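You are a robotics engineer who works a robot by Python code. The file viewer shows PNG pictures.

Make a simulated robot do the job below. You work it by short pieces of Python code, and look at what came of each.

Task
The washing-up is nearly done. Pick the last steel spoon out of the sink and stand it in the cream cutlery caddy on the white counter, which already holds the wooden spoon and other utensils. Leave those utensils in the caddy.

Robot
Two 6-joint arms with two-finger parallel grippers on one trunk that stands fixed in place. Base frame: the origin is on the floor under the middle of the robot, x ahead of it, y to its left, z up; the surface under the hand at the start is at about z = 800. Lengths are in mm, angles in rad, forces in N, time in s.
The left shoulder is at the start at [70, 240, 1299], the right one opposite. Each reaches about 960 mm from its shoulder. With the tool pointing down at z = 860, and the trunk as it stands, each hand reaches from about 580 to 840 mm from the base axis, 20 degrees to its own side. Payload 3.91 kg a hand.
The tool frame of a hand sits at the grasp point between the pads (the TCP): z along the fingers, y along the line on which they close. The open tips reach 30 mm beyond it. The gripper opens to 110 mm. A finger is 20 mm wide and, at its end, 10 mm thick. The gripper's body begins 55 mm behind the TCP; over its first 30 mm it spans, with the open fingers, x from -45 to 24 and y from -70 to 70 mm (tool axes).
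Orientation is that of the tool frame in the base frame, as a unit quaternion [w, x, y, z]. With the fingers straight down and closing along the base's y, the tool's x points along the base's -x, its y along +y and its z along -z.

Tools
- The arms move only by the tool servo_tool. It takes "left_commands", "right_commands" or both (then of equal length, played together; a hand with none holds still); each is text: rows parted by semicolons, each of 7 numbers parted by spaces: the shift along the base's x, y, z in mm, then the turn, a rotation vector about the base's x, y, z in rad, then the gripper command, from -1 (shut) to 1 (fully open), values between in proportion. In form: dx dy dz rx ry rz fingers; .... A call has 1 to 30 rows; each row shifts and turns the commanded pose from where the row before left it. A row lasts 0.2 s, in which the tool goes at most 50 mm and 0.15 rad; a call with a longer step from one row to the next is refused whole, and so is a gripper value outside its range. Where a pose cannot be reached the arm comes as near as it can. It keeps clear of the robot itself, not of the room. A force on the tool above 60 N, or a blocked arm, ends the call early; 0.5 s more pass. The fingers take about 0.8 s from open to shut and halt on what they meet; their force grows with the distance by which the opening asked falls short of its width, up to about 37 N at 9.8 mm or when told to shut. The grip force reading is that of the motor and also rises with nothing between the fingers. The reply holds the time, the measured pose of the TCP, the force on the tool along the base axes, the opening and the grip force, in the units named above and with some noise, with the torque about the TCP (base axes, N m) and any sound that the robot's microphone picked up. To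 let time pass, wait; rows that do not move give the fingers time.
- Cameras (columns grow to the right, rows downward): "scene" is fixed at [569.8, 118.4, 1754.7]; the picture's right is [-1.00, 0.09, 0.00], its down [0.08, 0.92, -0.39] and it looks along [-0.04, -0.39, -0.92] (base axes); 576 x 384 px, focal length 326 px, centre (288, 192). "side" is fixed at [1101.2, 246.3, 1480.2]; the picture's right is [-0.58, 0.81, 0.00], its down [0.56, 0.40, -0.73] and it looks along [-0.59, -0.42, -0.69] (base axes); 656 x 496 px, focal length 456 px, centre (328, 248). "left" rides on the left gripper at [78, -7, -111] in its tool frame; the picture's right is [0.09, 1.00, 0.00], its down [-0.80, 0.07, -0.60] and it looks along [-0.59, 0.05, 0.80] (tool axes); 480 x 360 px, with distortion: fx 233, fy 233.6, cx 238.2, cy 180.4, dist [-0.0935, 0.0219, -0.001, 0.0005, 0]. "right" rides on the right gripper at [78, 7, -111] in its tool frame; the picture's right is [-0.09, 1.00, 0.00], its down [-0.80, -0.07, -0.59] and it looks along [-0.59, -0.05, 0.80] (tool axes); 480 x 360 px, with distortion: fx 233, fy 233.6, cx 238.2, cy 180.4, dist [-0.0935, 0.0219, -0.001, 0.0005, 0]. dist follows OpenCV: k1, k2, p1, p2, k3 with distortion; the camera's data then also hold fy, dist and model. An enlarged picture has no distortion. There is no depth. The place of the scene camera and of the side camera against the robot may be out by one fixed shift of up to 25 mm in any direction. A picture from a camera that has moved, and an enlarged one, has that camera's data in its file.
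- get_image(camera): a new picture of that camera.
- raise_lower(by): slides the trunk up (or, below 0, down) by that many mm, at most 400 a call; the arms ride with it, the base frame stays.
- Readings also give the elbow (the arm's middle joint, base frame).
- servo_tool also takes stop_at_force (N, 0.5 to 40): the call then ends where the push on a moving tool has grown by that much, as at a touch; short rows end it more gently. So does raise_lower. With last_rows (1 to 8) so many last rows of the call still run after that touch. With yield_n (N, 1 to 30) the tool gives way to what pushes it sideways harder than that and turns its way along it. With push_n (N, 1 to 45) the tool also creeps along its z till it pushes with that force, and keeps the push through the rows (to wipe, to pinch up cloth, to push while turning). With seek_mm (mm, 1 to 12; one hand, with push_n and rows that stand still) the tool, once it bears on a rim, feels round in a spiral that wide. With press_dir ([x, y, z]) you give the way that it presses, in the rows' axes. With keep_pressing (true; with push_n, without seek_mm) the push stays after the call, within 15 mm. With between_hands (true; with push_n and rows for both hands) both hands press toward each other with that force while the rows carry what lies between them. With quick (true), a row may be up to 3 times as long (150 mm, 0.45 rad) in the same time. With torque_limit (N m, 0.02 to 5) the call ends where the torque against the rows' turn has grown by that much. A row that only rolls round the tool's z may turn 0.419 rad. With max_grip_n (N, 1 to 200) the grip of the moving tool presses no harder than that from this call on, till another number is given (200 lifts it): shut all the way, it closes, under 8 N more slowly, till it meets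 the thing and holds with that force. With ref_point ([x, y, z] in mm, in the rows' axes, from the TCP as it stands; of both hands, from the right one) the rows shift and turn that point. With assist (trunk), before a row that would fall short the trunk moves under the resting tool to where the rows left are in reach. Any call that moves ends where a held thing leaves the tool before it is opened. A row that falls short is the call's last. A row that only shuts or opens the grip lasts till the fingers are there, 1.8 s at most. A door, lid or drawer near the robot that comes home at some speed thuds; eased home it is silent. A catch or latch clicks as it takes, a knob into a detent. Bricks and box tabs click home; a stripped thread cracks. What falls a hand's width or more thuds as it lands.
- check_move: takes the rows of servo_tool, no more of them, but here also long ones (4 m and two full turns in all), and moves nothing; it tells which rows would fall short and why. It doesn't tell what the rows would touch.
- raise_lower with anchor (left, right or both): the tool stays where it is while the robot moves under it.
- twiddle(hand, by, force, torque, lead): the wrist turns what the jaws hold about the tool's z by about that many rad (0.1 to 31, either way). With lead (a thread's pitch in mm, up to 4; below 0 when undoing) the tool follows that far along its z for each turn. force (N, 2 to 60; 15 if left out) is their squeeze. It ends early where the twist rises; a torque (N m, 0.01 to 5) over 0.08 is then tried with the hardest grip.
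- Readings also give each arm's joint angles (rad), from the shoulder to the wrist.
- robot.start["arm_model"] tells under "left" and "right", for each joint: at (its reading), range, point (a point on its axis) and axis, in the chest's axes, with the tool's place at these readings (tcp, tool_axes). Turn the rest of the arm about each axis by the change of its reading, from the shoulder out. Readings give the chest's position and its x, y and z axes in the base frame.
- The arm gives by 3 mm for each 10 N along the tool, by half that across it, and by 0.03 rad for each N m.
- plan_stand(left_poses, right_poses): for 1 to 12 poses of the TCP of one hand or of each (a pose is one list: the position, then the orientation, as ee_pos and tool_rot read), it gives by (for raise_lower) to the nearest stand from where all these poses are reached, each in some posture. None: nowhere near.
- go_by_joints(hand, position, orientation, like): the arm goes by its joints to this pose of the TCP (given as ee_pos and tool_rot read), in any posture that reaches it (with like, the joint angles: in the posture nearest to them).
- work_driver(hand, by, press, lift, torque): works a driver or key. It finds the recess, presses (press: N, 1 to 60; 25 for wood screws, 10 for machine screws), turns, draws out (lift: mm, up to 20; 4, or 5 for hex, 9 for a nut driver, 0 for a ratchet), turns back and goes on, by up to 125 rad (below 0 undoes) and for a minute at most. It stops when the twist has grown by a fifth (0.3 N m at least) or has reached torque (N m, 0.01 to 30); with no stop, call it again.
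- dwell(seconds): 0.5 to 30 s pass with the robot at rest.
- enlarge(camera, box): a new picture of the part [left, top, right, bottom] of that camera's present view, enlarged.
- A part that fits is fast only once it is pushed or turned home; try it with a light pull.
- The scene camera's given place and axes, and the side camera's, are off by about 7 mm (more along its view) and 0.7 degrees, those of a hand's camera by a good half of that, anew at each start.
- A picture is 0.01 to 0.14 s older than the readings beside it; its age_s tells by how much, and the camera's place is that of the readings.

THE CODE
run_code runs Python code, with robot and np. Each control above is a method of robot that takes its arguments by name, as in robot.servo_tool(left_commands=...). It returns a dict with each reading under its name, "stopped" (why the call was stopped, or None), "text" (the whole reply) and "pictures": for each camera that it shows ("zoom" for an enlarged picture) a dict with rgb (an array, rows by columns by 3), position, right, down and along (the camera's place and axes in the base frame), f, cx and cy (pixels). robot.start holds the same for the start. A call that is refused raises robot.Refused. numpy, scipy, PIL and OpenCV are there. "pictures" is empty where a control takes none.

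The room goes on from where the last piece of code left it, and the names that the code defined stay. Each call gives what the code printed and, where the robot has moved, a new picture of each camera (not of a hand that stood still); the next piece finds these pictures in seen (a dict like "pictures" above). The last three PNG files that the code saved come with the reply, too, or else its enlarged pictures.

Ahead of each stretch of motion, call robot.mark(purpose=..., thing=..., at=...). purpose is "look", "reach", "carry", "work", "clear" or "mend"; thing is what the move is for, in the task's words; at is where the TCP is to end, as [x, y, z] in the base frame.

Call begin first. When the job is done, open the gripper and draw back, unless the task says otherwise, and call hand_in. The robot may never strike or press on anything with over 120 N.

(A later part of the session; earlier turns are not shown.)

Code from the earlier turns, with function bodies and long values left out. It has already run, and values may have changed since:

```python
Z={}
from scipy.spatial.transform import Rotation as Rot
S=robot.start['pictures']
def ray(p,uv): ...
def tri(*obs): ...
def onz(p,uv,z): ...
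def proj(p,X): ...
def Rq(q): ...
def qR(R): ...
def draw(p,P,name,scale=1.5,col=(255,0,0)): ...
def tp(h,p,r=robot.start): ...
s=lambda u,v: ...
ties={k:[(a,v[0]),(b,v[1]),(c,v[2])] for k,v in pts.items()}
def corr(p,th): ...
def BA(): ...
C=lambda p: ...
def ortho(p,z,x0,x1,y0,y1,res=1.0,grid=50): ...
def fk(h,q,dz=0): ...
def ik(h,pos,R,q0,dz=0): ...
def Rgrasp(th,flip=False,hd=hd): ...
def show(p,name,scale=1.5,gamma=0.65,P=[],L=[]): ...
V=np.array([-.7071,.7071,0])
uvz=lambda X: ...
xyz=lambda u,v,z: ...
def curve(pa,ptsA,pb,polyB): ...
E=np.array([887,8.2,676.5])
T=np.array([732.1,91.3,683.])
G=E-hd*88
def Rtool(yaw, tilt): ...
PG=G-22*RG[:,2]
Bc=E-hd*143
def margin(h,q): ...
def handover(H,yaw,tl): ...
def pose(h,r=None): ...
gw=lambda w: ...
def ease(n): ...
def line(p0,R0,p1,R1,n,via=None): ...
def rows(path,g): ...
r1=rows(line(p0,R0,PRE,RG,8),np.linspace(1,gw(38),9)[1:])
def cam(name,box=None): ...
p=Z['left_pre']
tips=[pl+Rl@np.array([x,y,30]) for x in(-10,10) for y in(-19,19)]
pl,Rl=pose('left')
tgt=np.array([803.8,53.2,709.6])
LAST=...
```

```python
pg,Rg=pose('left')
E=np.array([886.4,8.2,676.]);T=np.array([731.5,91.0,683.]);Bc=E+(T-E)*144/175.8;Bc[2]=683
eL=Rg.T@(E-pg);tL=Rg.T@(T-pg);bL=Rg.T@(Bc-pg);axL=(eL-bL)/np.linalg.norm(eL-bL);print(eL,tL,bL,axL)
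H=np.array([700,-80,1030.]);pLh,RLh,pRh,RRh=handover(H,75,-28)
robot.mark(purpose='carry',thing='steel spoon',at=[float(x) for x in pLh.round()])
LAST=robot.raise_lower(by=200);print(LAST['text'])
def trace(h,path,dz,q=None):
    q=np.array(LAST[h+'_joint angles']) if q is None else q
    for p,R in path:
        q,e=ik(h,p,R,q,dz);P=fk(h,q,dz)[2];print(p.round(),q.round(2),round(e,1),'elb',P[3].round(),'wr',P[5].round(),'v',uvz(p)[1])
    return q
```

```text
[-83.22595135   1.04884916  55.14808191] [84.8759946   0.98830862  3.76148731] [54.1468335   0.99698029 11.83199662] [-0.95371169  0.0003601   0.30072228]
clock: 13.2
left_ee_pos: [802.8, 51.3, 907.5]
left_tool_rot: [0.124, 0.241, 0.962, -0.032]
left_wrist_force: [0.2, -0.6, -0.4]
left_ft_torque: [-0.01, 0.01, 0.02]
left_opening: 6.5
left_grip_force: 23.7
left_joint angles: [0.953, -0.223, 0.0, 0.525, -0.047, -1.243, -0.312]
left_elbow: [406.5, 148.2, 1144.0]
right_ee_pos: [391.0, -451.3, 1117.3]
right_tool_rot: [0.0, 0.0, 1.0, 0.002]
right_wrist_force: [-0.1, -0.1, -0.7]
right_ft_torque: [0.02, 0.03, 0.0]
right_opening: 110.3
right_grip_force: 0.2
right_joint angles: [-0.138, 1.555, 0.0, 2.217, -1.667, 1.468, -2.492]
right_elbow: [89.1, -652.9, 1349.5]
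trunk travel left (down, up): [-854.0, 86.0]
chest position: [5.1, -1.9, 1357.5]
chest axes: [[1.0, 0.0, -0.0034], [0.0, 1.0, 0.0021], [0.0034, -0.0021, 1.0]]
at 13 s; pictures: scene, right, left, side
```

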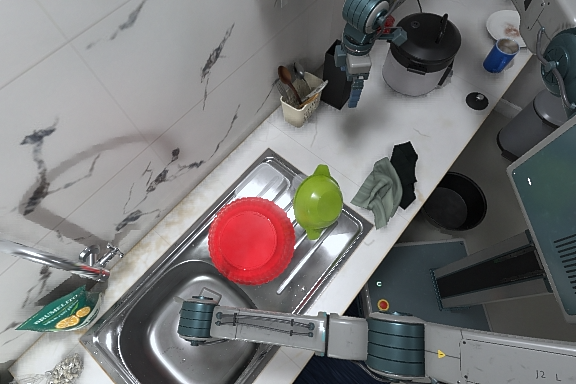

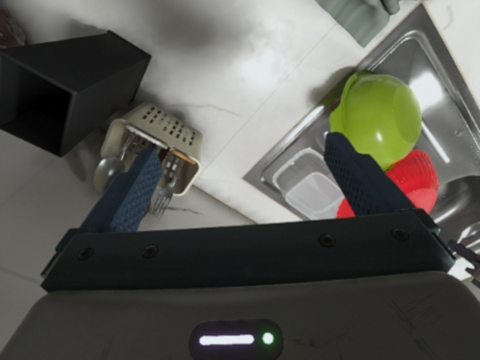

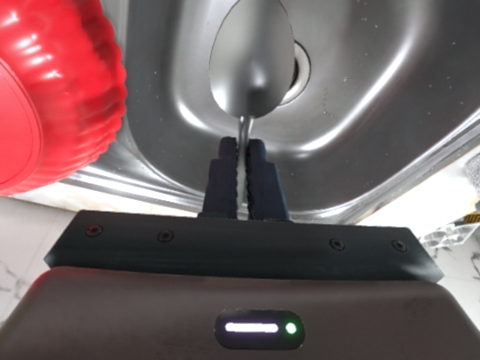

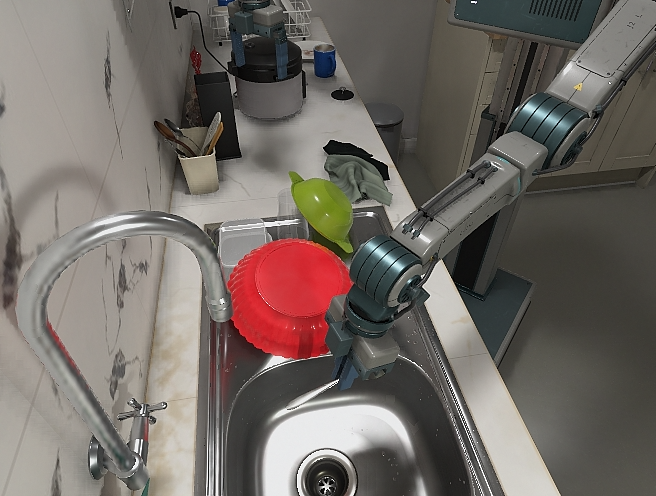

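```python
pl,Rl=pose('left');pr,Rr=pose('right')
n=24
pa=line(pl,Rl,pLh,RLh,n,via=[770,20,1000]);pb=line(pr,Rr,pRh-65*RRh[:,2],RRh,n,via=[630,-290,1140])
trace('left',pa[::3],60);trace('right',pb[::2],60)
print('min spoon z',[round(min((p+R@eL)[2],(p+R@tL)[2])) for p,R in pa[::3]])
ra=rows(pa,-1);rb=rows(pb,np.linspace(1,gw(64),n+1)[1:])
print(robot.check_move(left_commands=ra,right_commands=rb)['text'])
d=65*RRh[:,2]
print(robot.check_move(left_commands=ra+'; 0 0 0 0 0 0 -1',right_commands=rb+'; %f %f %f 0 0 0 0.16'%tuple(d))['text'])
```

```text
[803.  51. 908.] [ 0.98 -0.23  0.    0.46 -0.05 -1.21 -0.31] 0.0 elb [ 413.  149. 1153.] wr [ 760.   74. 1091.] v -531.4
[800.  49. 914.] [ 0.98 -0.23  0.    0.47 -0.05 -1.25 -0.23] 0.0 elb [ 414.  147. 1155.] wr [ 762.   72. 1099.] v -531.3
[793.  42. 933.] [ 1.   -0.24  0.    0.5  -0.04 -1.35 -0.03] 0.0 elb [ 416.  143. 1161.] wr [ 766.   65. 1120.] v -531.0
[780.  30. 957.] [ 1.02 -0.25  0.    0.52  0.01 -1.47  0.27] 0.0 elb [ 419.  139. 1169.] wr [ 770.   59. 1145.] v -530.4
[764.  16. 981.] [ 1.03 -0.26  0.    0.57  0.08 -1.6   0.62] 0.0 elb [ 420.  136. 1171.] wr [ 771.   56. 1166.] v -529.4
[747.  -0. 998.] [ 1.   -0.27  0.    0.66  0.17 -1.7   0.99] 0.0 elb [ 414.  134. 1161.] wr [ 765.   56. 1179.] v -528.2
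[ 730.  -15. 1009.] [ 0.95 -0.27  0.    0.77  0.25 -1.76  1.31] 0.0 elb [ 403.  131. 1145.] wr [ 754.   57. 1183.] v -527.0
[ 719.  -25. 1014.] [ 0.91 -0.28  0.    0.85  0.3  -1.79  1.53] 0.0 elb [ 393.  128. 1132.] wr [ 742.   57. 1183.] v -526.1
[ 715.  -29. 1015.] [ 0.89 -0.28  0.    0.88  0.32 -1.79  1.6 ] 0.0 elb [ 388.  126. 1126.] wr [ 738.   57. 1183.] v -525.7
[ 391. -451. 1117.] [-0.07  1.44  0.    2.2  -1.72  1.59 -2.52] 0.0 elb [  86. -645. 1303.] wr [ 391. -452. 1307.] v -595.6
[ 399. -446. 1118.] [ 0.05  1.25  0.    2.18 -1.78  1.79 -2.52] 0.0 elb [  97. -628. 1233.] wr [ 401. -449. 1308.] v -597.4
[ 422. -430. 1120.] [ 0.21  1.04  0.    2.13 -1.86  2.01 -2.47] 3.8 elb [ 133. -592. 1158.] wr [ 424. -443. 1309.] v -602.4
[ 457. -404. 1122.] [ 0.28  0.93  0.    2.07 -1.86  2.01 -2.34] 23.6 elb [ 156. -568. 1129.] wr [ 445. -445. 1306.] v -609.0
[ 499. -371. 1124.] [ 0.36  0.79  0.    1.98 -1.88  2.01 -2.17] 41.5 elb [ 190. -530. 1096.] wr [ 475. -440. 1298.] v -615.3
[ 543. -333. 1124.] [ 0.45  0.62  0.    1.88 -1.93  2.01 -1.98] 51.0 elb [ 232. -479. 1068.] wr [ 516. -426. 1284.] v -619.3
[ 584. -292. 1122.] [ 0.54  0.46  0.    1.75 -2.01  2.01 -1.77] 48.4 elb [ 275. -421. 1053.] wr [ 562. -401. 1271.] v -619.5
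[ 619. -252. 1117.] [ 0.61  0.32  0.    1.63 -2.1   2.01 -1.58] 34.5 elb [ 310. -368. 1052.] wr [ 604. -367. 1261.] v -615.6
[ 646. -214. 1111.] [ 0.67  0.21  0.    1.54 -2.19  2.01 -1.39] 14.1 elb [ 335. -325. 1057.] wr [ 636. -332. 1257.] v -608.2
[ 665. -182. 1104.] [ 0.69  0.14  0.    1.49 -2.25  1.97 -1.23] 0.0 elb [ 345. -296. 1059.] wr [ 651. -303. 1250.] v -599.0
[ 676. -158. 1097.] [ 0.68  0.1   0.    1.48 -2.28  1.88 -1.1 ] 0.0 elb [ 342. -279. 1053.] wr [ 652. -284. 1237.] v -590.1
[ 683. -143. 1092.] [ 0.66  0.07  0.    1.48 -2.3   1.83 -1.02] 0.0 elb [ 338. -267. 1049.] wr [ 651. -271. 1229.] v -583.7
[ 685. -138. 1091.] [ 0.66  0.06  0.    1.48 -2.31  1.81 -0.99] 0.0 elb [ 337. -263. 1048.] wr [ 650. -266. 1226.] v -581.4
min spoon z [875, 880, 892, 906, 917, 923, 926, 927, 927]
right hand would fall short: row 9, 10, 11, 12, 13, 14, 15, 16, 17, 18, 19, 20, 21, 22 (row 9: joint 2 at its end (1 is at the shoulder); short by 26.0 mm and 0.105 rad; another posture of the arm reaches the last pose; with assist the robot looks for a place from which the rows are in reach)
right hand would fall short: row 9, 10, 11, 12, 13, 14, 15, 16, 17, 18, 19, 20, 21, 22, 23, 24, 25 (row 9: joint 2 at its end (1 is at the shoulder); short by 26.0 mm and 0.105 rad; another posture of the arm reaches the last pose; with assist the robot looks for a place from which the rows are in reach)
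at 13 s; pictures: scene, side
```

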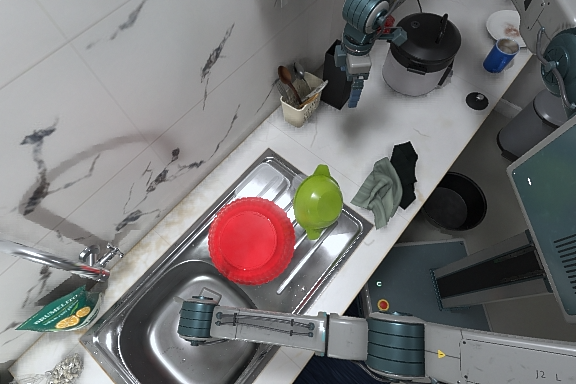

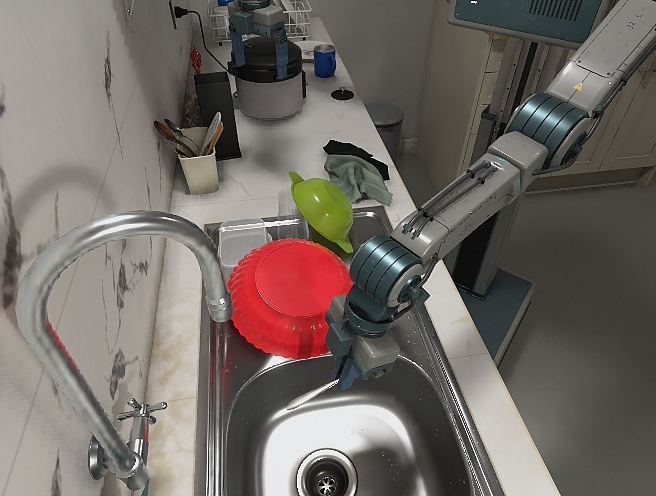

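```python
def jpath(h,q0,q1,p0,R0,p1,R1,n,dz):
    a=fk(h,q0,dz);b=fk(h,q1,dz);o=[]
    d0,d1=p0-a[0],p1-b[0];r0=Rot.from_matrix(R0@a[1].T).as_rotvec();r1=Rot.from_matrix(R1@b[1].T).as_rotvec()
    for t in ease(n):
        p,R,_=fk(h,q0+(q1-q0)*t,dz);o.append((p+d0*(1-t)+d1*t,Rot.from_rotvec(r0*(1-t)+r1*t).as_matrix()@Rot.from_matrix(R).as_matrix()))
    return o
q0=np.array(LAST['right_joint angles']);pre=pRh-65*RRh[:,2]
q1,e=ik('right',pre,RRh,[.66,.06,0,1.48,-2.3,1.8,-1],60)
n=22
pa=line(pl,Rl,pLh,RLh,n,via=[770,20,1000]);pb=jpath('right',q0,q1,pr,Rr,pre,RRh,n,60)
trace('right',pb[::2],60)
ra=rows(pa,-1);rb=rows(pb,np.linspace(1,gw(64),n+1)[1:])
print(robot.check_move(left_commands=ra+'; 0 0 0 0 0 0 -1',right_commands=rb+'; %f %f %f 0 0 0 0.16'%tuple(d))['text'])
```

```text
[ 391. -451. 1117.] [-0.07  1.44  0.    2.2  -1.72  1.59 -2.52] 0.0 elb [  86. -645. 1303.] wr [ 391. -452. 1307.] v -595.6
[ 397. -453. 1116.] [-0.07  1.43  0.    2.18 -1.72  1.57 -2.49] 0.0 elb [  86. -645. 1300.] wr [ 394. -456. 1306.] v -601.1
[ 415. -457. 1111.] [-0.05  1.38  0.    2.14 -1.74  1.55 -2.4 ] 0.0 elb [  87. -641. 1281.] wr [ 402. -467. 1300.] v -616.5
[ 443. -460. 1101.] [ 0.01  1.27  0.    2.07 -1.79  1.55 -2.25] 0.0 elb [  92. -630. 1237.] wr [ 417. -481. 1288.] v -638.1
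[ 479. -454. 1087.] [ 0.1   1.1   0.    1.99 -1.86  1.58 -2.07] 0.0 elb [ 109. -605. 1177.] wr [ 439. -491. 1269.] v -659.9
[ 522. -433. 1069.] [ 0.21  0.91  0.    1.89 -1.95  1.62 -1.86] 0.0 elb [ 142. -562. 1116.] wr [ 471. -488. 1244.] v -675.4
[ 568. -391. 1055.] [ 0.32  0.7   0.    1.79 -2.04  1.66 -1.64] 0.0 elb [ 188. -503. 1067.] wr [ 512. -465. 1221.] v -678.6
[ 613. -330. 1051.] [ 0.43  0.5   0.    1.69 -2.12  1.71 -1.43] 0.0 elb [ 238. -434. 1039.] wr [ 557. -423. 1207.] v -666.9
[ 648. -261. 1058.] [ 0.52  0.32  0.    1.61 -2.2   1.75 -1.25] 0.0 elb [ 282. -367. 1031.] wr [ 598. -369. 1206.] v -642.6
[ 671. -197. 1072.] [ 0.6   0.18  0.    1.54 -2.26  1.78 -1.11] 0.0 elb [ 314. -312. 1036.] wr [ 628. -317. 1213.] v -613.5
[ 682. -153. 1085.] [ 0.64  0.09  0.    1.5  -2.3   1.8  -1.02] 0.0 elb [ 331. -276. 1044.] wr [ 645. -280. 1222.] v -590.2
[ 685. -138. 1091.] [ 0.66  0.06  0.    1.48 -2.31  1.81 -0.99] 0.0 elb [ 337. -263. 1048.] wr [ 650. -266. 1226.] v -581.4
Traceback (most recent call last):
  File "code19", line 13, in <module>
    ra=rows(pa,-1);rb=rows(pb,np.linspace(1,gw(64),n+1)[1:])
                      ~~~~^^^^^^^^^^^^^^^^^^^^^^^^^^^^^^^^^^
  File "code13", line 22, in rows
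    assert np.linalg.norm(d)<50 and np.linalg.norm(r)<.15,(i,d,r)
           ^^^^^^^^^^^^^^^^^^^^^^^^^^^^^^^^^^^^^^^^^^^^^^
AssertionError: (7, array([18.96979603,  4.04278383, -7.76570969]), array([ 0.06918901, -0.01252986, -0.13432066]))
at 13 s; pictures: none, as the robot has not moved
```

```python
def ease(n,r=0.3):
    t=(np.arange(n)+.5)/n;v=np.sin(np.pi/2*np.clip(np.minimum(t,1-t)/r,0,1));return np.r_[0,np.cumsum(v)]/v.sum()
n=23
pa=line(pl,Rl,pLh,RLh,n,via=[770,20,1000]);pb=jpath('right',q0,q1,pr,Rr,pre,RRh,n,60)
ra=rows(pa,-1);rb=rows(pb,np.linspace(1,gw(64),n+1)[1:])
print(robot.check_move(left_commands=ra+'; 0 0 0 0 0 0 -1',right_commands=rb+'; %f %f %f 0 0 0 0.16'%tuple(d))['text'])
```

```text
every row is in reach
at 13 s; pictures: scene, side
```

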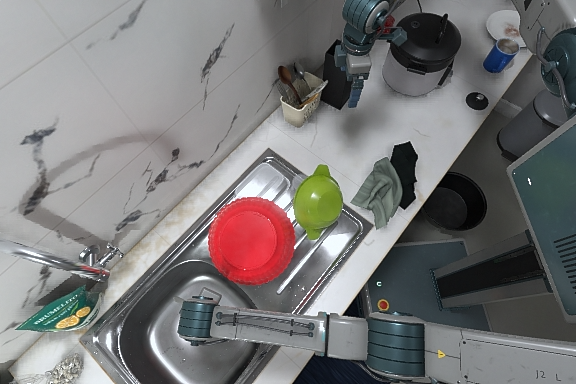

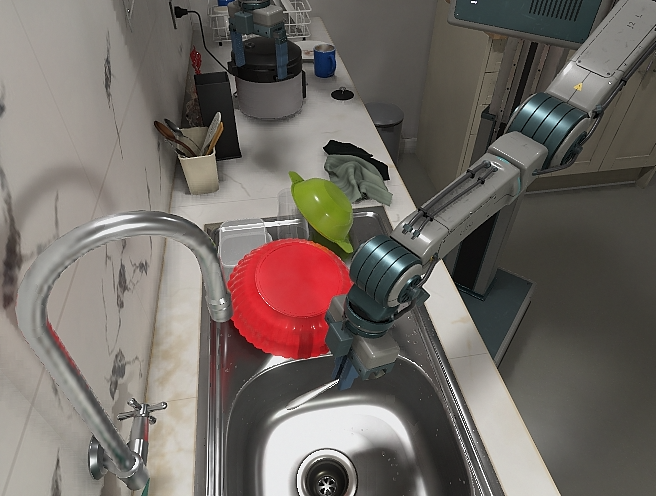

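```python
robot.mark(purpose='carry',thing='steel spoon, to the right hand',at=[float(x) for x in pLh.round()])
LAST=robot.servo_tool(left_commands=ra,right_commands=rb);print(LAST['text'])
pl,Rl=pose('left');pr,Rr=pose('right')
SP=[pl+Rl@x for x in (eL,bL,tL)]
print('spoon in right tool',[(Rr.T@(x-pr)).round(1) for x in SP], (Rr.T@Rl).round(3))
Z['right_h']=cam('right',[140,30,340,180])
c=proj(C(S['side']),SP[1])[0];Z['side_h']=cam('side',[int(c[0]-80),int(c[1]-60),int(c[0]+80),int(c[1]+61)])
c=proj(C(S['scene']),SP[1])[0];Z['scene_h']=cam('scene',[int(c[0]-60),int(c[1]-40),int(c[0]+60),int(c[1]+40)])
tips=[pr+Rr@np.array([x,y,30]) for x in(-10,10) for y in(-32,32)]
for k in('right_h','side_h','scene_h'): show(C(Z[k]),k+'.png',gamma=.8,P=SP+tips)
```

```text
clock: 19.1
left_ee_pos: [714.3, -27.6, 1016.7]
left_tool_rot: [-0.192, -0.59, 0.771, -0.145]
left_wrist_force: [-0.2, -0.7, -0.2]
left_ft_torque: [0.01, 0.01, 0.03]
left_opening: 6.5
left_grip_force: 24.3
left_joint angles: [0.88, -0.284, 0.0, 0.908, 0.314, -1.817, 1.604]
left_elbow: [384.5, 126.4, 1125.5]
right_ee_pos: [680.8, -138.5, 1094.9]
right_tool_rot: [-0.231, 0.733, 0.566, 0.3]
right_wrist_force: [-0.7, 0.0, -0.9]
right_ft_torque: [0.01, -0.03, 0.02]
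right_opening: 65.7
right_grip_force: 0.0
right_joint angles: [0.651, 0.058, 0.0, 1.518, -2.309, 1.829, -0.977]
right_elbow: [334.9, -262.3, 1046.7]
left joints allow a turn about the tool's z of: [4.538, -1.396]
right joints allow a turn about the tool's z of: [3.84, -1.92]
trunk travel left (down, up): [-854.0, 86.0]
chest position: [6.0, -0.6, 1360.4]
chest axes: [[1.0, 0.0, -0.0039], [0.0, 1.0, 0.0007], [0.0039, -0.0007, 1.0]]
spoon in right tool [array([  0.6,   3.3, 233. ]), array([ 0.1,  2.8, 88.9]), array([-1.5,  2.7, 57.2])] [[-0.304  0.009 -0.953]
 [-0.006 -1.    -0.008]
 [-0.953  0.004  0.304]]
at 19 s; pictures: scene, right, left, side, right_h.png, side_h.png, scene_h.png
```

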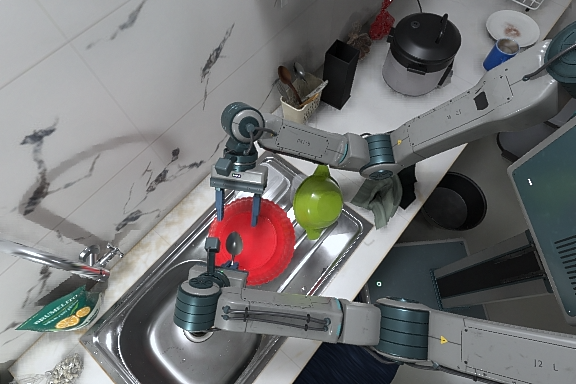

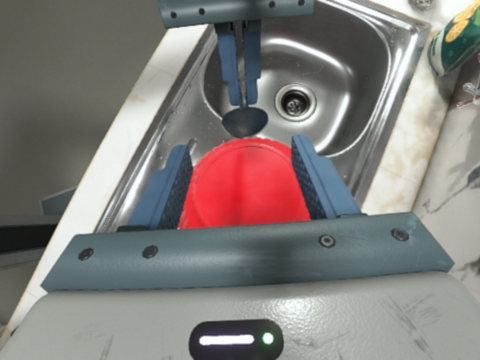

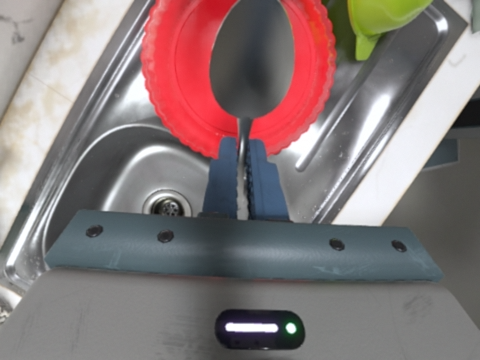

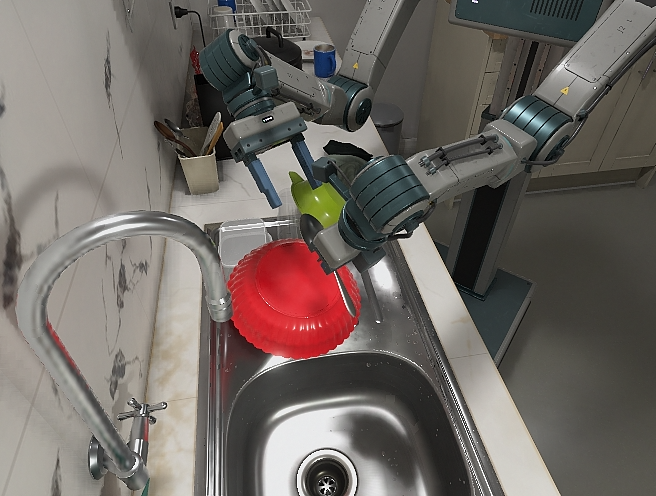

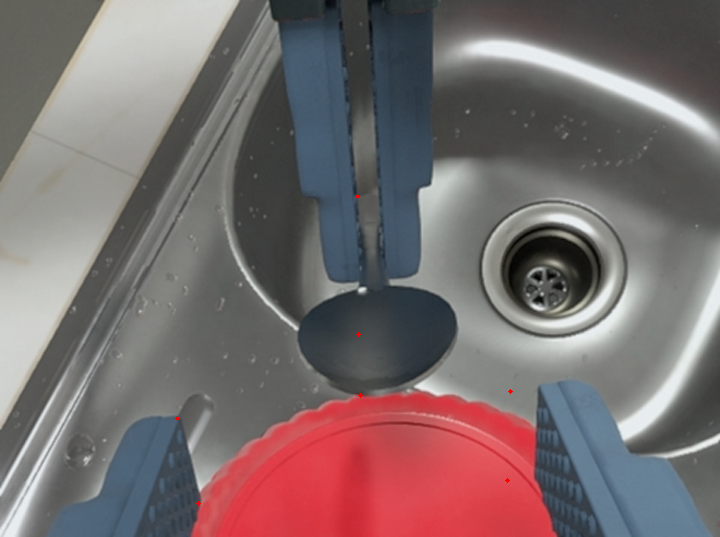

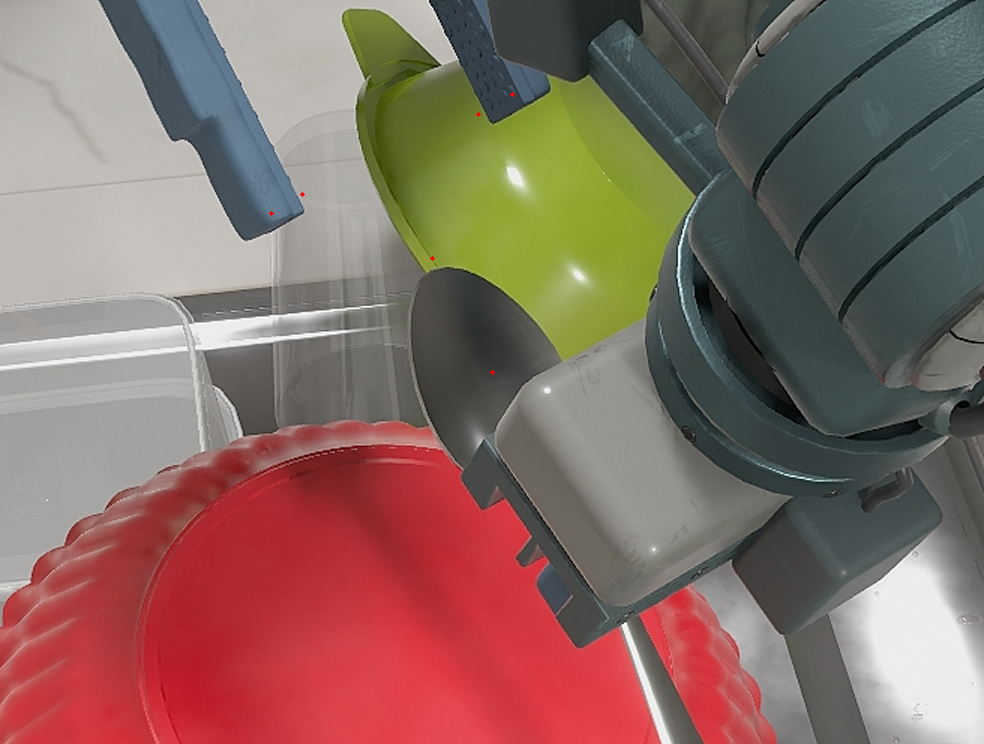

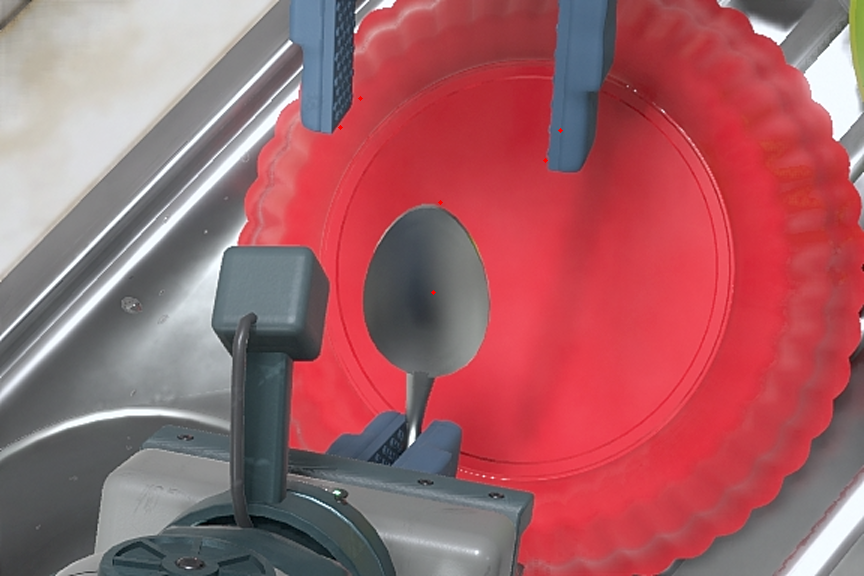

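```python
tgt=pr+Rr@np.array([0,4.5,71])
robot.mark(purpose='reach',thing='steel spoon, held by the left hand',at=[float(x) for x in tgt.round()])
LAST=robot.servo_tool(right_commands=rows(line(pr,Rr,tgt,Rr,6),np.linspace(gw(64),gw(56),7)[1:]))
pl,Rl=pose('left');pr,Rr=pose('right')
SP=[pl+Rl@x for x in (eL,bL,tL)];inR=[(Rr.T@(x-pr)).round(1) for x in SP];print(inR,LAST['stopped'],LAST['right_opening'])
Z['right_h2']=cam('right',[140,60,340,210]);show(C(Z['right_h2']),'r0.png',gamma=.8,P=SP)
if not LAST['stopped'] and abs(inR[1][0])<4 and abs(inR[1][1]+1.7)<3 and abs(inR[1][2]-18)<4:
    LAST=robot.servo_tool(right_commands='0 0 0 0 0 0 -1; 0 0 0 0 0 0 -1',max_grip_n=20)
print(LAST['text'])
Z['right_h3']=cam('right',[140,60,340,210]);show(C(Z['right_h3']),'r.png',gamma=.8,P=SP)
c=proj(C(S['side']),SP[1])[0];Z['side_h3']=cam('side',[int(c[0]-80),int(c[1]-60),int(c[0]+80),int(c[1]+61)]);show(C(Z['side_h3']),'s.png',gamma=.8)
```

```text
[array([  0.9,   0.5, 161.5]), array([ 0.3, -1.1, 17.5]), array([ -1.4,  -1.4, -14.3])] None 55.4
clock: 22.5
left_ee_pos: [714.3, -27.2, 1016.6]
left_tool_rot: [-0.192, -0.59, 0.771, -0.145]
left_wrist_force: [-0.7, -0.2, -0.2]
left_mean force: [-0.58, -0.25, -0.13]
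left_ft_torque: [-0.03, 0.04, -0.03]
left_opening: 6.5
left_grip_force: 24.1
left_joint angles: [0.88, -0.284, 0.0, 0.908, 0.314, -1.819, 1.602]
left_elbow: [384.5, 126.4, 1125.5]
right_ee_pos: [697.8, -90.8, 1043.4]
right_tool_rot: [-0.234, 0.733, 0.565, 0.299]
right_wrist_force: [0.7, -0.5, 0.5]
right_mean force: [0.71, -0.04, 0.16]
right_ft_torque: [0.02, 0.0, 0.01]
right_opening: 39.7
right_grip_force: 17.0
right_joint angles: [0.634, -0.044, 0.0, 1.393, -2.426, 1.719, -1.068]
right_elbow: [327.5, -223.4, 1041.9]
right joints allow a turn about the tool's z of: [4.014, -1.92]
trunk travel left (down, up): [-854.0, 86.0]
chest position: [6.2, -0.3, 1360.4]
chest axes: [[1.0, 0.0, -0.004], [0.0, 1.0, 0.0005], [0.004, -0.0005, 1.0]]
at 23 s; pictures: scene, right, side, r0.png, r.png, s.png
```

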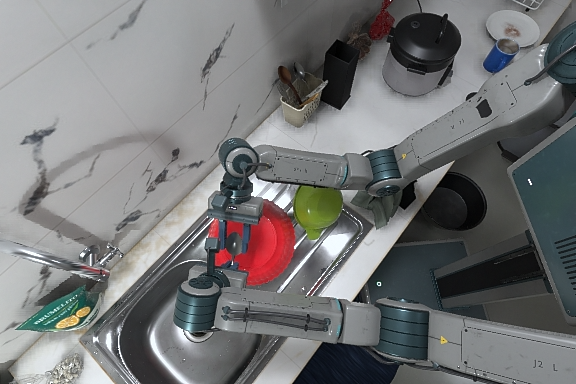

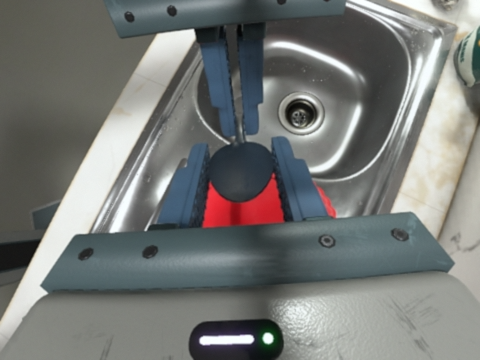

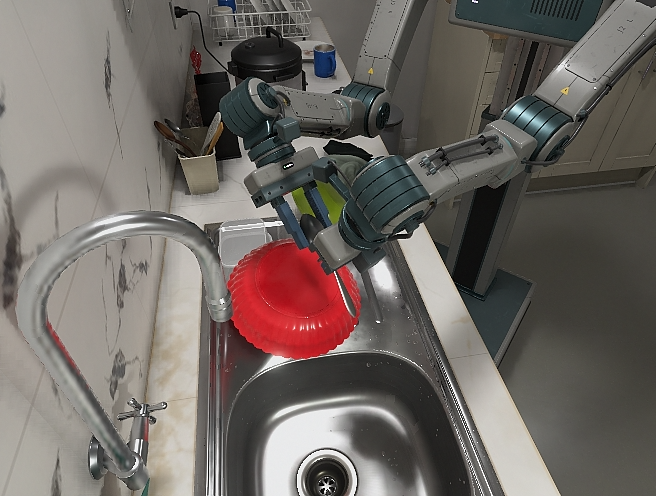

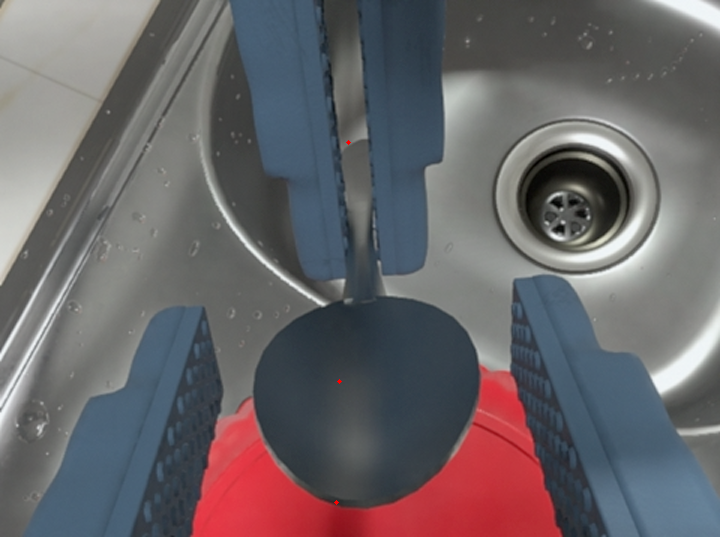

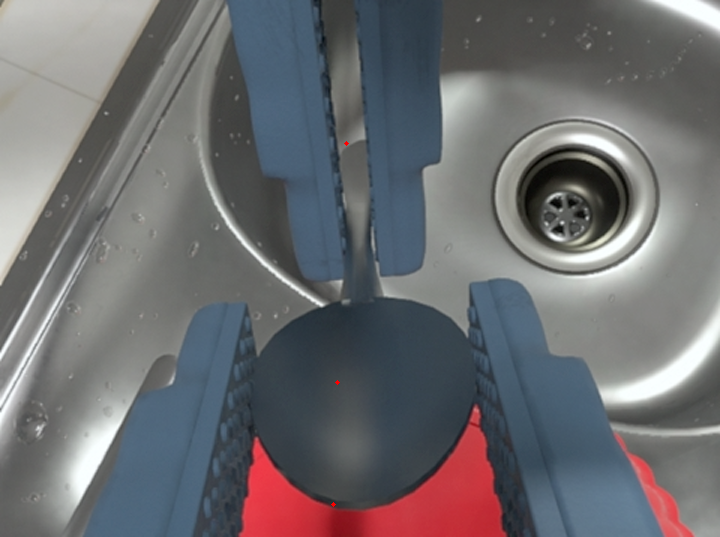

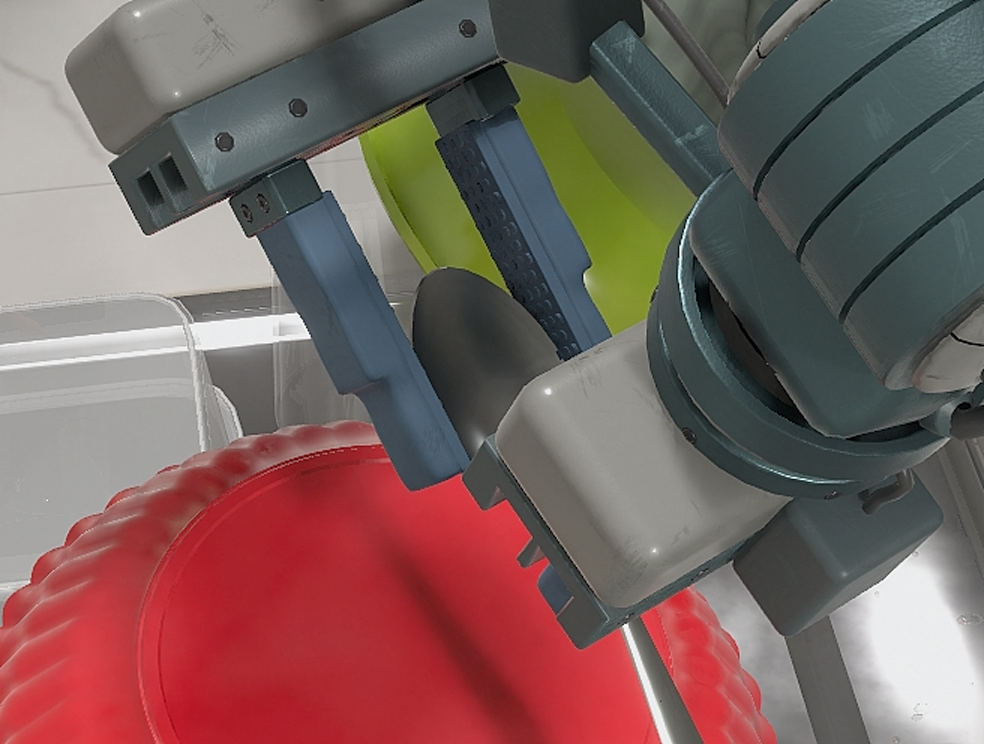

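```python
eR=np.array([0.9,1.5,161.5])
pl,Rl=pose('left');pr,Rr=pose('right')
RC=Rtool(-45,4);pC=xyz(-84,-764,955)-RC@eR
q0=np.array(LAST['right_joint angles']);q1,e=ik('right',pC,RC,[.36,1.15,0,1.66,-1.96,1.9,-2.27],60);print(pC,q1,e)
def report(path,dz=60):
    q=np.array(LAST['right_joint angles'])
    body=np.array([[x,y,z] for x in(-24,24) for y in(-60,60) for z in(-55,-110)]+[[-45,20,-55],[-45,-20,-55],[100,20,-127],[100,-6,-127]])
    for p,R in path:
        q,e=ik('right',p,R,q,dz);P=fk('right',q,dz)[2]
        print(p.round(),q.round(2),round(e,1),'end',(p+R@eR).round(),uvz(p+R@eR)[:2].round(),'wall gap',round(min(((p+body@R.T)@V).min(),P[5]@V-60)+849))
pb=jpath('right',q0,q1,pr,Rr,pC,RC,24,60);report(pb[::2])
```

```text
[ 472.43615369 -593.35027403 1116.16937494] [ 0.17190109  1.23751979  0.          1.75039595 -1.92770922  1.75810667
 -2.1938705 ] 4.4092834958821756e-13
[ 698.  -91. 1043.] [ 0.64 -0.04  0.    1.37 -2.42  1.71 -1.07] 0.0 end [727.  19. 929.] [ 528. -501.] wall gap 163
[ 696. -108. 1038.] [ 0.63 -0.01  0.    1.38 -2.41  1.72 -1.1 ] 0.0 end [727.   1. 922.] [ 514. -513.] wall gap 155
[ 689. -154. 1024.] [ 0.6   0.07  0.    1.41 -2.38  1.72 -1.17] 0.0 end [722. -51. 904.] [ 474. -547.] wall gap 134
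[ 675. -220. 1009.] [ 0.56  0.19  0.    1.44 -2.33  1.72 -1.28] 0.0 end [ 710. -126.  882.] [ 413. -591.] wall gap 107
[ 653. -290. 1000.] [ 0.51  0.33  0.    1.48 -2.28  1.73 -1.4 ] 0.0 end [ 690. -207.  866.] [ 342. -634.] wall gap 83
[ 628. -355.  999.] [ 0.46  0.46  0.    1.52 -2.23  1.73 -1.52] 0.0 end [ 664. -284.  859.] [ 269. -671.] wall gap 64
[ 600. -414. 1006.] [ 0.41  0.6   0.    1.56 -2.18  1.74 -1.64] 0.0 end [ 634. -356.  860.] [ 197. -700.] wall gap 52
[ 571. -466. 1020.] [ 0.36  0.73  0.    1.6  -2.13  1.74 -1.76] 0.0 end [ 602. -421.  868.] [ 128. -724.] wall gap 44
[ 542. -511. 1040.] [ 0.31  0.87  0.    1.64 -2.07  1.75 -1.88] 0.0 end [ 569. -479.  884.] [  63. -741.] wall gap 40
[ 515. -548. 1065.] [ 0.26  1.    0.    1.68 -2.02  1.75 -1.99] 0.0 end [ 535. -530.  906.] [   4. -754.] wall gap 40
[ 492. -574. 1091.] [ 0.21  1.12  0.    1.72 -1.97  1.76 -2.1 ] 0.0 end [ 507. -569.  930.] [ -44. -760.] wall gap 44
[ 477. -589. 1109.] [ 0.18  1.21  0.    1.74 -1.94  1.76 -2.17] 0.0 end [ 487. -592.  948.] [ -74. -763.] wall gap 47
[ 472. -593. 1116.] [ 0.17  1.24  0.    1.75 -1.93  1.76 -2.19] 0.0 end [ 481. -600.  955.] [ -84. -764.] wall gap 49
at 23 s; pictures: none, as the robot has not moved
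```

```python
def bez(P,t):
    P=[np.array(x,float) for x in P]
    while len(P)>1: P=[a*(1-t)+b*t for a,b in zip(P,P[1:])]
    return P[0]
def carry(pr,Rr,n=26,extra=17):
    e0=pr+Rr@eR;e1=xyz(-84,-764,958)
    ctl=[e0,e0+[-35,-150,95],xyz(70,-745,1020),e1]
    rv=Rot.from_matrix(RC@Rr.T).as_rotvec();o=[]
    for t in ease(n):
        R=Rot.from_rotvec([0,-np.radians(extra)*np.sin(np.pi*t),0]).as_matrix()@Rot.from_rotvec(rv*t).as_matrix()@Rr
        o.append((bez(ctl,t)-R@eR,R))
    return o
pb=carry(pr,Rr);report(pb)
print(robot.check_move(right_commands=rows(pb,-1))['text'])
pLc=pl-70*Rl[:,2]+[10,130,-30];RLc=Rtool(75,-28)
pa=line(pl,Rl,pLc,RLc,8,via=pl-85*Rl[:,2]);trace('left',pa,60)
print(robot.check_move(left_commands=rows(pa,0))['text'])
```

```text
[ 698.  -91. 1043.] [ 0.64 -0.04  0.    1.37 -2.42  1.71 -1.07] 0.0 end [727.  19. 929.] [ 528. -501.] wall gap 163
[ 697.  -93. 1045.] [ 0.64 -0.03  0.    1.38 -2.42  1.72 -1.08] 0.0 end [727.  17. 930.] [ 526. -502.] wall gap 163
[ 695.  -98. 1050.] [ 0.64 -0.03  0.    1.4  -2.42  1.73 -1.09] 0.0 end [725.  10. 935.] [ 520. -506.] wall gap 161
[ 691. -108. 1058.] [ 0.64 -0.01  0.    1.43 -2.41  1.76 -1.12] 0.0 end [722.  -1. 941.] [ 510. -512.] wall gap 159
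[ 686. -122. 1068.] [ 0.64  0.01  0.    1.47 -2.41  1.79 -1.15] 0.0 end [718. -18. 949.] [ 495. -520.] wall gap 156
[ 679. -140. 1079.] [ 0.63  0.05  0.    1.52 -2.4   1.82 -1.18] 0.0 end [713. -39. 958.] [ 476. -531.] wall gap 153
[ 669. -162. 1090.] [ 0.63  0.09  0.    1.57 -2.38  1.86 -1.22] 0.0 end [705. -65. 967.] [ 453. -544.] wall gap 149
[ 658. -187. 1102.] [ 0.62  0.14  0.    1.63 -2.35  1.89 -1.27] 0.0 end [697. -94. 975.] [ 426. -559.] wall gap 145
[ 646. -214. 1112.] [ 0.61  0.2   0.    1.69 -2.32  1.92 -1.31] 0.0 end [ 687. -126.  983.] [ 396. -575.] wall gap 141
[ 633. -243. 1121.] [ 0.6   0.27  0.    1.73 -2.28  1.93 -1.35] 0.0 end [ 676. -160.  989.] [ 365. -591.] wall gap 136
[ 620. -272. 1129.] [ 0.59  0.35  0.    1.78 -2.23  1.94 -1.39] 0.0 end [ 665. -194.  994.] [ 333. -607.] wall gap 131
[ 607. -301. 1135.] [ 0.57  0.44  0.    1.81 -2.18  1.94 -1.43] 0.0 end [ 653. -229.  998.] [ 299. -624.] wall gap 125
[ 593. -331. 1141.] [ 0.55  0.53  0.    1.83 -2.13  1.94 -1.48] 0.0 end [ 640. -265. 1001.] [ 265. -640.] wall gap 119
[ 580. -360. 1145.] [ 0.53  0.62  0.    1.85 -2.08  1.92 -1.52] 0.0 end [ 627. -301. 1002.] [ 231. -656.] wall gap 113
[ 567. -390. 1148.] [ 0.5   0.71  0.    1.86 -2.03  1.9  -1.57] 0.0 end [ 613. -336. 1003.] [ 196. -671.] wall gap 106
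[ 555. -418. 1150.] [ 0.47  0.8   0.    1.86 -1.99  1.88 -1.63] 0.0 end [ 599. -371. 1002.] [ 162. -686.] wall gap 99
[ 543. -446. 1151.] [ 0.44  0.88  0.    1.86 -1.95  1.85 -1.69] 0.0 end [ 585. -405. 1000.] [ 127. -700.] wall gap 91
[ 532. -472. 1150.] [ 0.41  0.96  0.    1.84 -1.92  1.83 -1.76] 0.0 end [ 571. -438.  997.] [  94. -713.] wall gap 83
[ 521. -497. 1149.] [ 0.37  1.03  0.    1.83 -1.9   1.81 -1.83] 0.0 end [ 556. -470.  993.] [  61. -725.] wall gap 76
[ 511. -521. 1146.] [ 0.33  1.09  0.    1.81 -1.89  1.8  -1.9 ] 0.0 end [ 541. -500.  988.] [  30. -736.] wall gap 68
[ 502. -541. 1142.] [ 0.3   1.14  0.    1.79 -1.88  1.78 -1.97] 0.0 end [ 527. -527.  983.] [   0. -745.] wall gap 62
[ 493. -558. 1137.] [ 0.26  1.18  0.    1.78 -1.89  1.78 -2.04] 0.0 end [ 514. -550.  977.] [ -25. -752.] wall gap 56
[ 486. -572. 1132.] [ 0.23  1.2   0.    1.77 -1.9   1.77 -2.09] 0.0 end [ 503. -568.  971.] [ -46. -757.] wall gap 53
[ 480. -582. 1127.] [ 0.21  1.22  0.    1.76 -1.91  1.77 -2.14] 0.0 end [ 493. -583.  966.] [ -63. -761.] wall gap 50
[ 476. -588. 1123.] [ 0.19  1.23  0.    1.75 -1.92  1.77 -2.17] 0.0 end [ 486. -592.  962.] [ -75. -763.] wall gap 49
[ 473. -592. 1120.] [ 0.18  1.24  0.    1.75 -1.92  1.76 -2.19] 0.0 end [ 482. -598.  959.] [ -82. -764.] wall gap 49
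[ 472. -593. 1119.] [ 0.18  1.24  0.    1.75 -1.92  1.76 -2.19] 0.0 end [ 481. -600.  958.] [ -84. -764.] wall gap 49
every row is in reach
[ 714.  -27. 1017.] [ 0.89 -0.28  0.    0.88  0.32 -1.8   1.6 ] 0.0 elb [ 389.  127. 1127.] wr [ 738.   58. 1185.] v -524.3
[ 715.  -23. 1024.] [ 0.9  -0.28  0.    0.89  0.32 -1.82  1.61] 0.0 elb [ 390.  129. 1128.] wr [ 739.   62. 1192.] v -522.2
[ 718.  -10. 1040.] [ 0.91 -0.26  0.    0.92  0.34 -1.86  1.61] 0.0 elb [ 395.  135. 1131.] wr [ 742.   75. 1208.] v -515.1
[ 721.    9. 1054.] [ 0.92 -0.23  0.    0.95  0.36 -1.9   1.61] 0.0 elb [ 399.  147. 1133.] wr [ 745.   95. 1222.] v -503.8
[ 724.   32. 1062.] [ 0.92 -0.2   0.    0.97  0.39 -1.93  1.6 ] 0.0 elb [ 403.  161. 1133.] wr [ 748.  118. 1230.] v -489.3
[ 727.   60. 1064.] [ 0.93 -0.15  0.    0.98  0.42 -1.95  1.58] 0.0 elb [ 406.  179. 1131.] wr [ 750.  146. 1232.] v -471.7
[ 730.   92. 1060.] [ 0.92 -0.1   0.    0.98  0.46 -1.96  1.56] 0.0 elb [ 407.  200. 1128.] wr [ 753.  178. 1228.] v -451.1
[ 732.  122. 1053.] [ 0.92 -0.05  0.    0.97  0.48 -1.96  1.52] 0.0 elb [ 408.  220. 1126.] wr [ 755.  208. 1220.] v -431.5
[ 733.  134. 1048.] [ 0.92 -0.03  0.    0.97  0.49 -1.96  1.51] 0.0 elb [ 407.  228. 1125.] wr [ 756.  220. 1216.] v -423.4
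every row is in reach
at 23 s; pictures: scene, side
```

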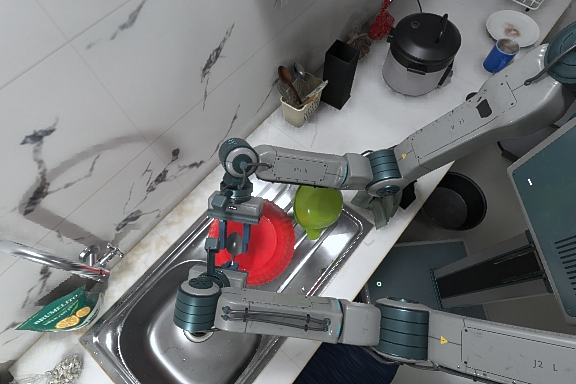

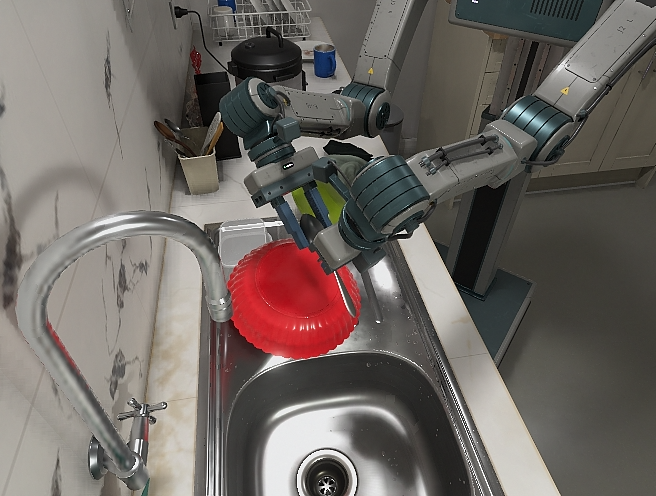

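```python
robot.mark(purpose='clear',thing='steel spoon, now in the right hand',at=[float(x) for x in pLc.round()])
LAST=robot.servo_tool(left_commands='0 0 0 0 0 0 %.3f; '%gw(32)+rows(pa,np.linspace(gw(32),1,9)[1:]));print(LAST['text'])
pr,Rr=pose('right')
Z['right_h4']=cam('right',[140,60,340,210]);show(C(Z['right_h4']),'r.png',gamma=.8,P=[pr+Rr@eR])
c=proj(C(S['side']),pr+Rr@eR*.45)[0];Z['side_h4']=cam('side',[int(c[0]-90),int(c[1]-68),int(c[0]+90),int(c[1]+68)]);show(C(Z['side_h4']),'s.png',gamma=.8,P=[pr+Rr@eR])
```

```text
clock: 26.3
left_ee_pos: [735.1, 134.5, 1048.0]
left_tool_rot: [-0.192, -0.591, 0.769, -0.148]
left_wrist_force: [-0.3, -1.3, -0.2]
left_ft_torque: [0.01, 0.02, -0.01]
left_opening: 109.9
left_grip_force: 0.0
left_joint angles: [0.908, -0.031, 0.0, 0.984, 0.499, -1.963, 1.513]
left_elbow: [408.6, 229.5, 1125.0]
right_ee_pos: [697.6, -90.4, 1043.8]
right_tool_rot: [-0.232, 0.734, 0.564, 0.299]
right_wrist_force: [0.2, -0.3, 0.1]
right_ft_torque: [-0.02, 0.0, 0.0]
right_opening: 39.7
right_grip_force: 17.0
right_joint angles: [0.634, -0.044, 0.0, 1.395, -2.424, 1.721, -1.068]
right_elbow: [327.5, -223.4, 1041.9]
left joints allow a turn about the tool's z of: [4.363, -1.396]
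trunk travel left (down, up): [-854.0, 86.0]
chest position: [4.8, -1.1, 1359.3]
chest axes: [[1.0, 0.0, -0.004], [0.0, 1.0, 0.0], [0.004, 0.0, 1.0]]
at 26 s; pictures: scene, left, side, r.png, s.png
```

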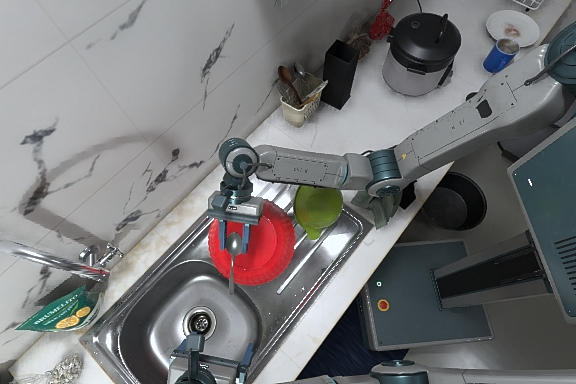

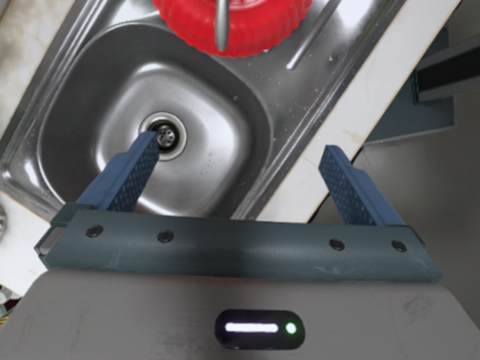

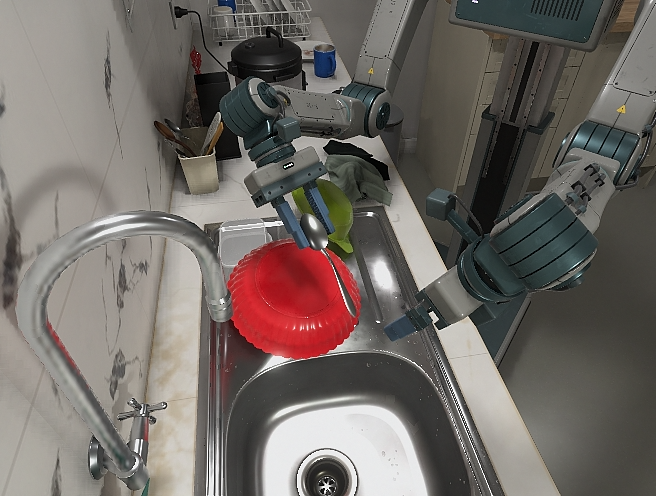

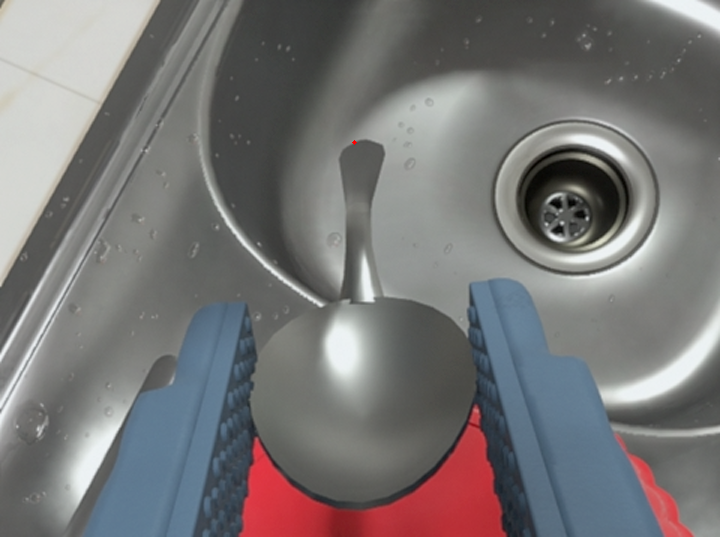

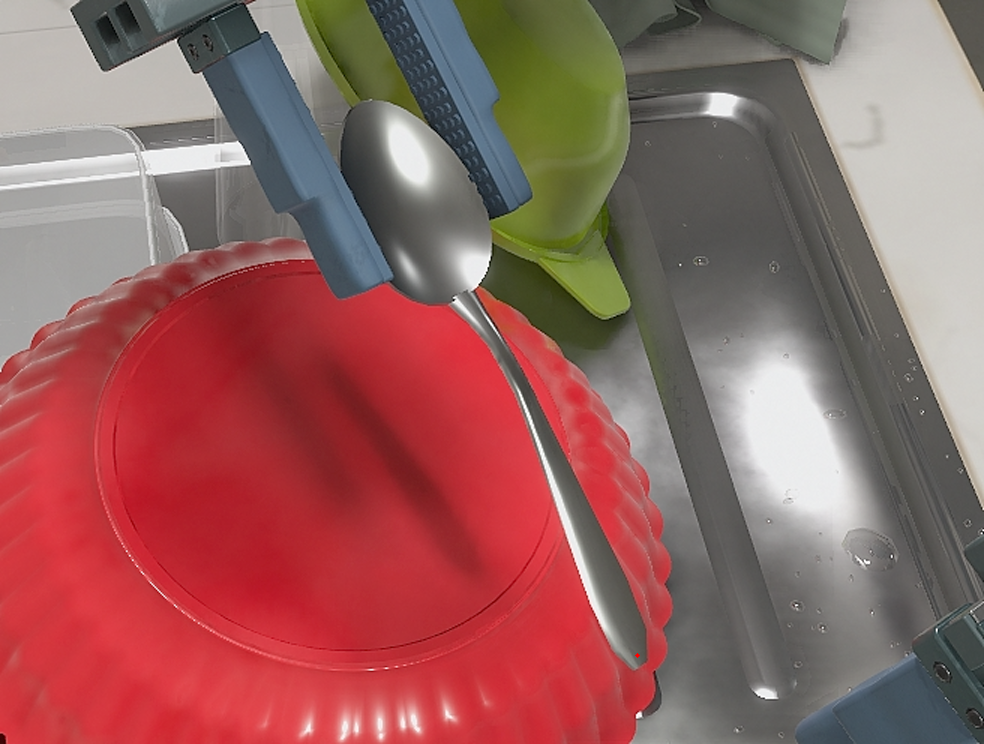

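```python
pb=carry(pr,Rr)
robot.mark(purpose='carry',thing='steel spoon, into the cutlery caddy',at=[float(x) for x in xyz(-84,-740,958).round()])
LAST=robot.servo_tool(right_commands=rows(pb,-1));print(LAST['text'])
pr,Rr=pose('right');print('end',uvz(pr+Rr@eR))
Z['right_c']=cam('right',[170,20,330,140]);Z['side_c']=cam('side',[125,70,277,185]);Z['scene_c']=cam('scene',[240,40,366,124])
for k in('right_c','side_c','scene_c'): show(C(Z[k]),k+'.png',gamma=.7,P=[pr+Rr@eR],scale=2 if k=='right_c' else 1.5)
```

```text
clock: 30.1
left_ee_pos: [737.9, 132.1, 1045.7]
left_tool_rot: [-0.193, -0.591, 0.769, -0.148]
left_wrist_force: [0.2, -0.9, 0.3]
left_ft_torque: [-0.02, -0.02, -0.03]
left_opening: 109.9
left_grip_force: 0.0
left_joint angles: [0.906, -0.033, 0.0, 0.99, 0.497, -1.963, 1.513]
left_elbow: [404.5, 226.9, 1124.9]
right_ee_pos: [554.1, -425.4, 1143.4]
right_tool_rot: [0.029, 0.528, 0.828, 0.188]
right_wrist_force: [0.7, 0.3, -0.9]
right_ft_torque: [-0.02, 0.0, 0.0]
right_opening: 39.5
right_grip_force: 18.0
right_joint angles: [0.449, 0.826, 0.0, 1.869, -1.96, 1.869, -1.639]
right_elbow: [208.5, -541.9, 1117.6]
right joints allow a turn about the tool's z of: [4.538, -1.222]
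the right wrist leant on something, up to 49 N
trunk travel left (down, up): [-854.0, 86.0]
chest position: [8.9, -0.2, 1359.9]
chest axes: [[1.0, -0.0003, -0.0068], [0.0003, 1.0, 0.0005], [0.0068, -0.0005, 1.0]]
hardest press of base, trunk or arm so far: 40 N
stops so far: 1
stopped in row 17 (right hand): the arm was blocked (hand on something outside); the commanded pose is now the measured one
end [ 152.8 -688.4  994.2]
at 30 s; hardest press of base, trunk or arm so far: 40 N; pictures: scene, right, side, right_c.png, side_c.png, scene_c.png
```

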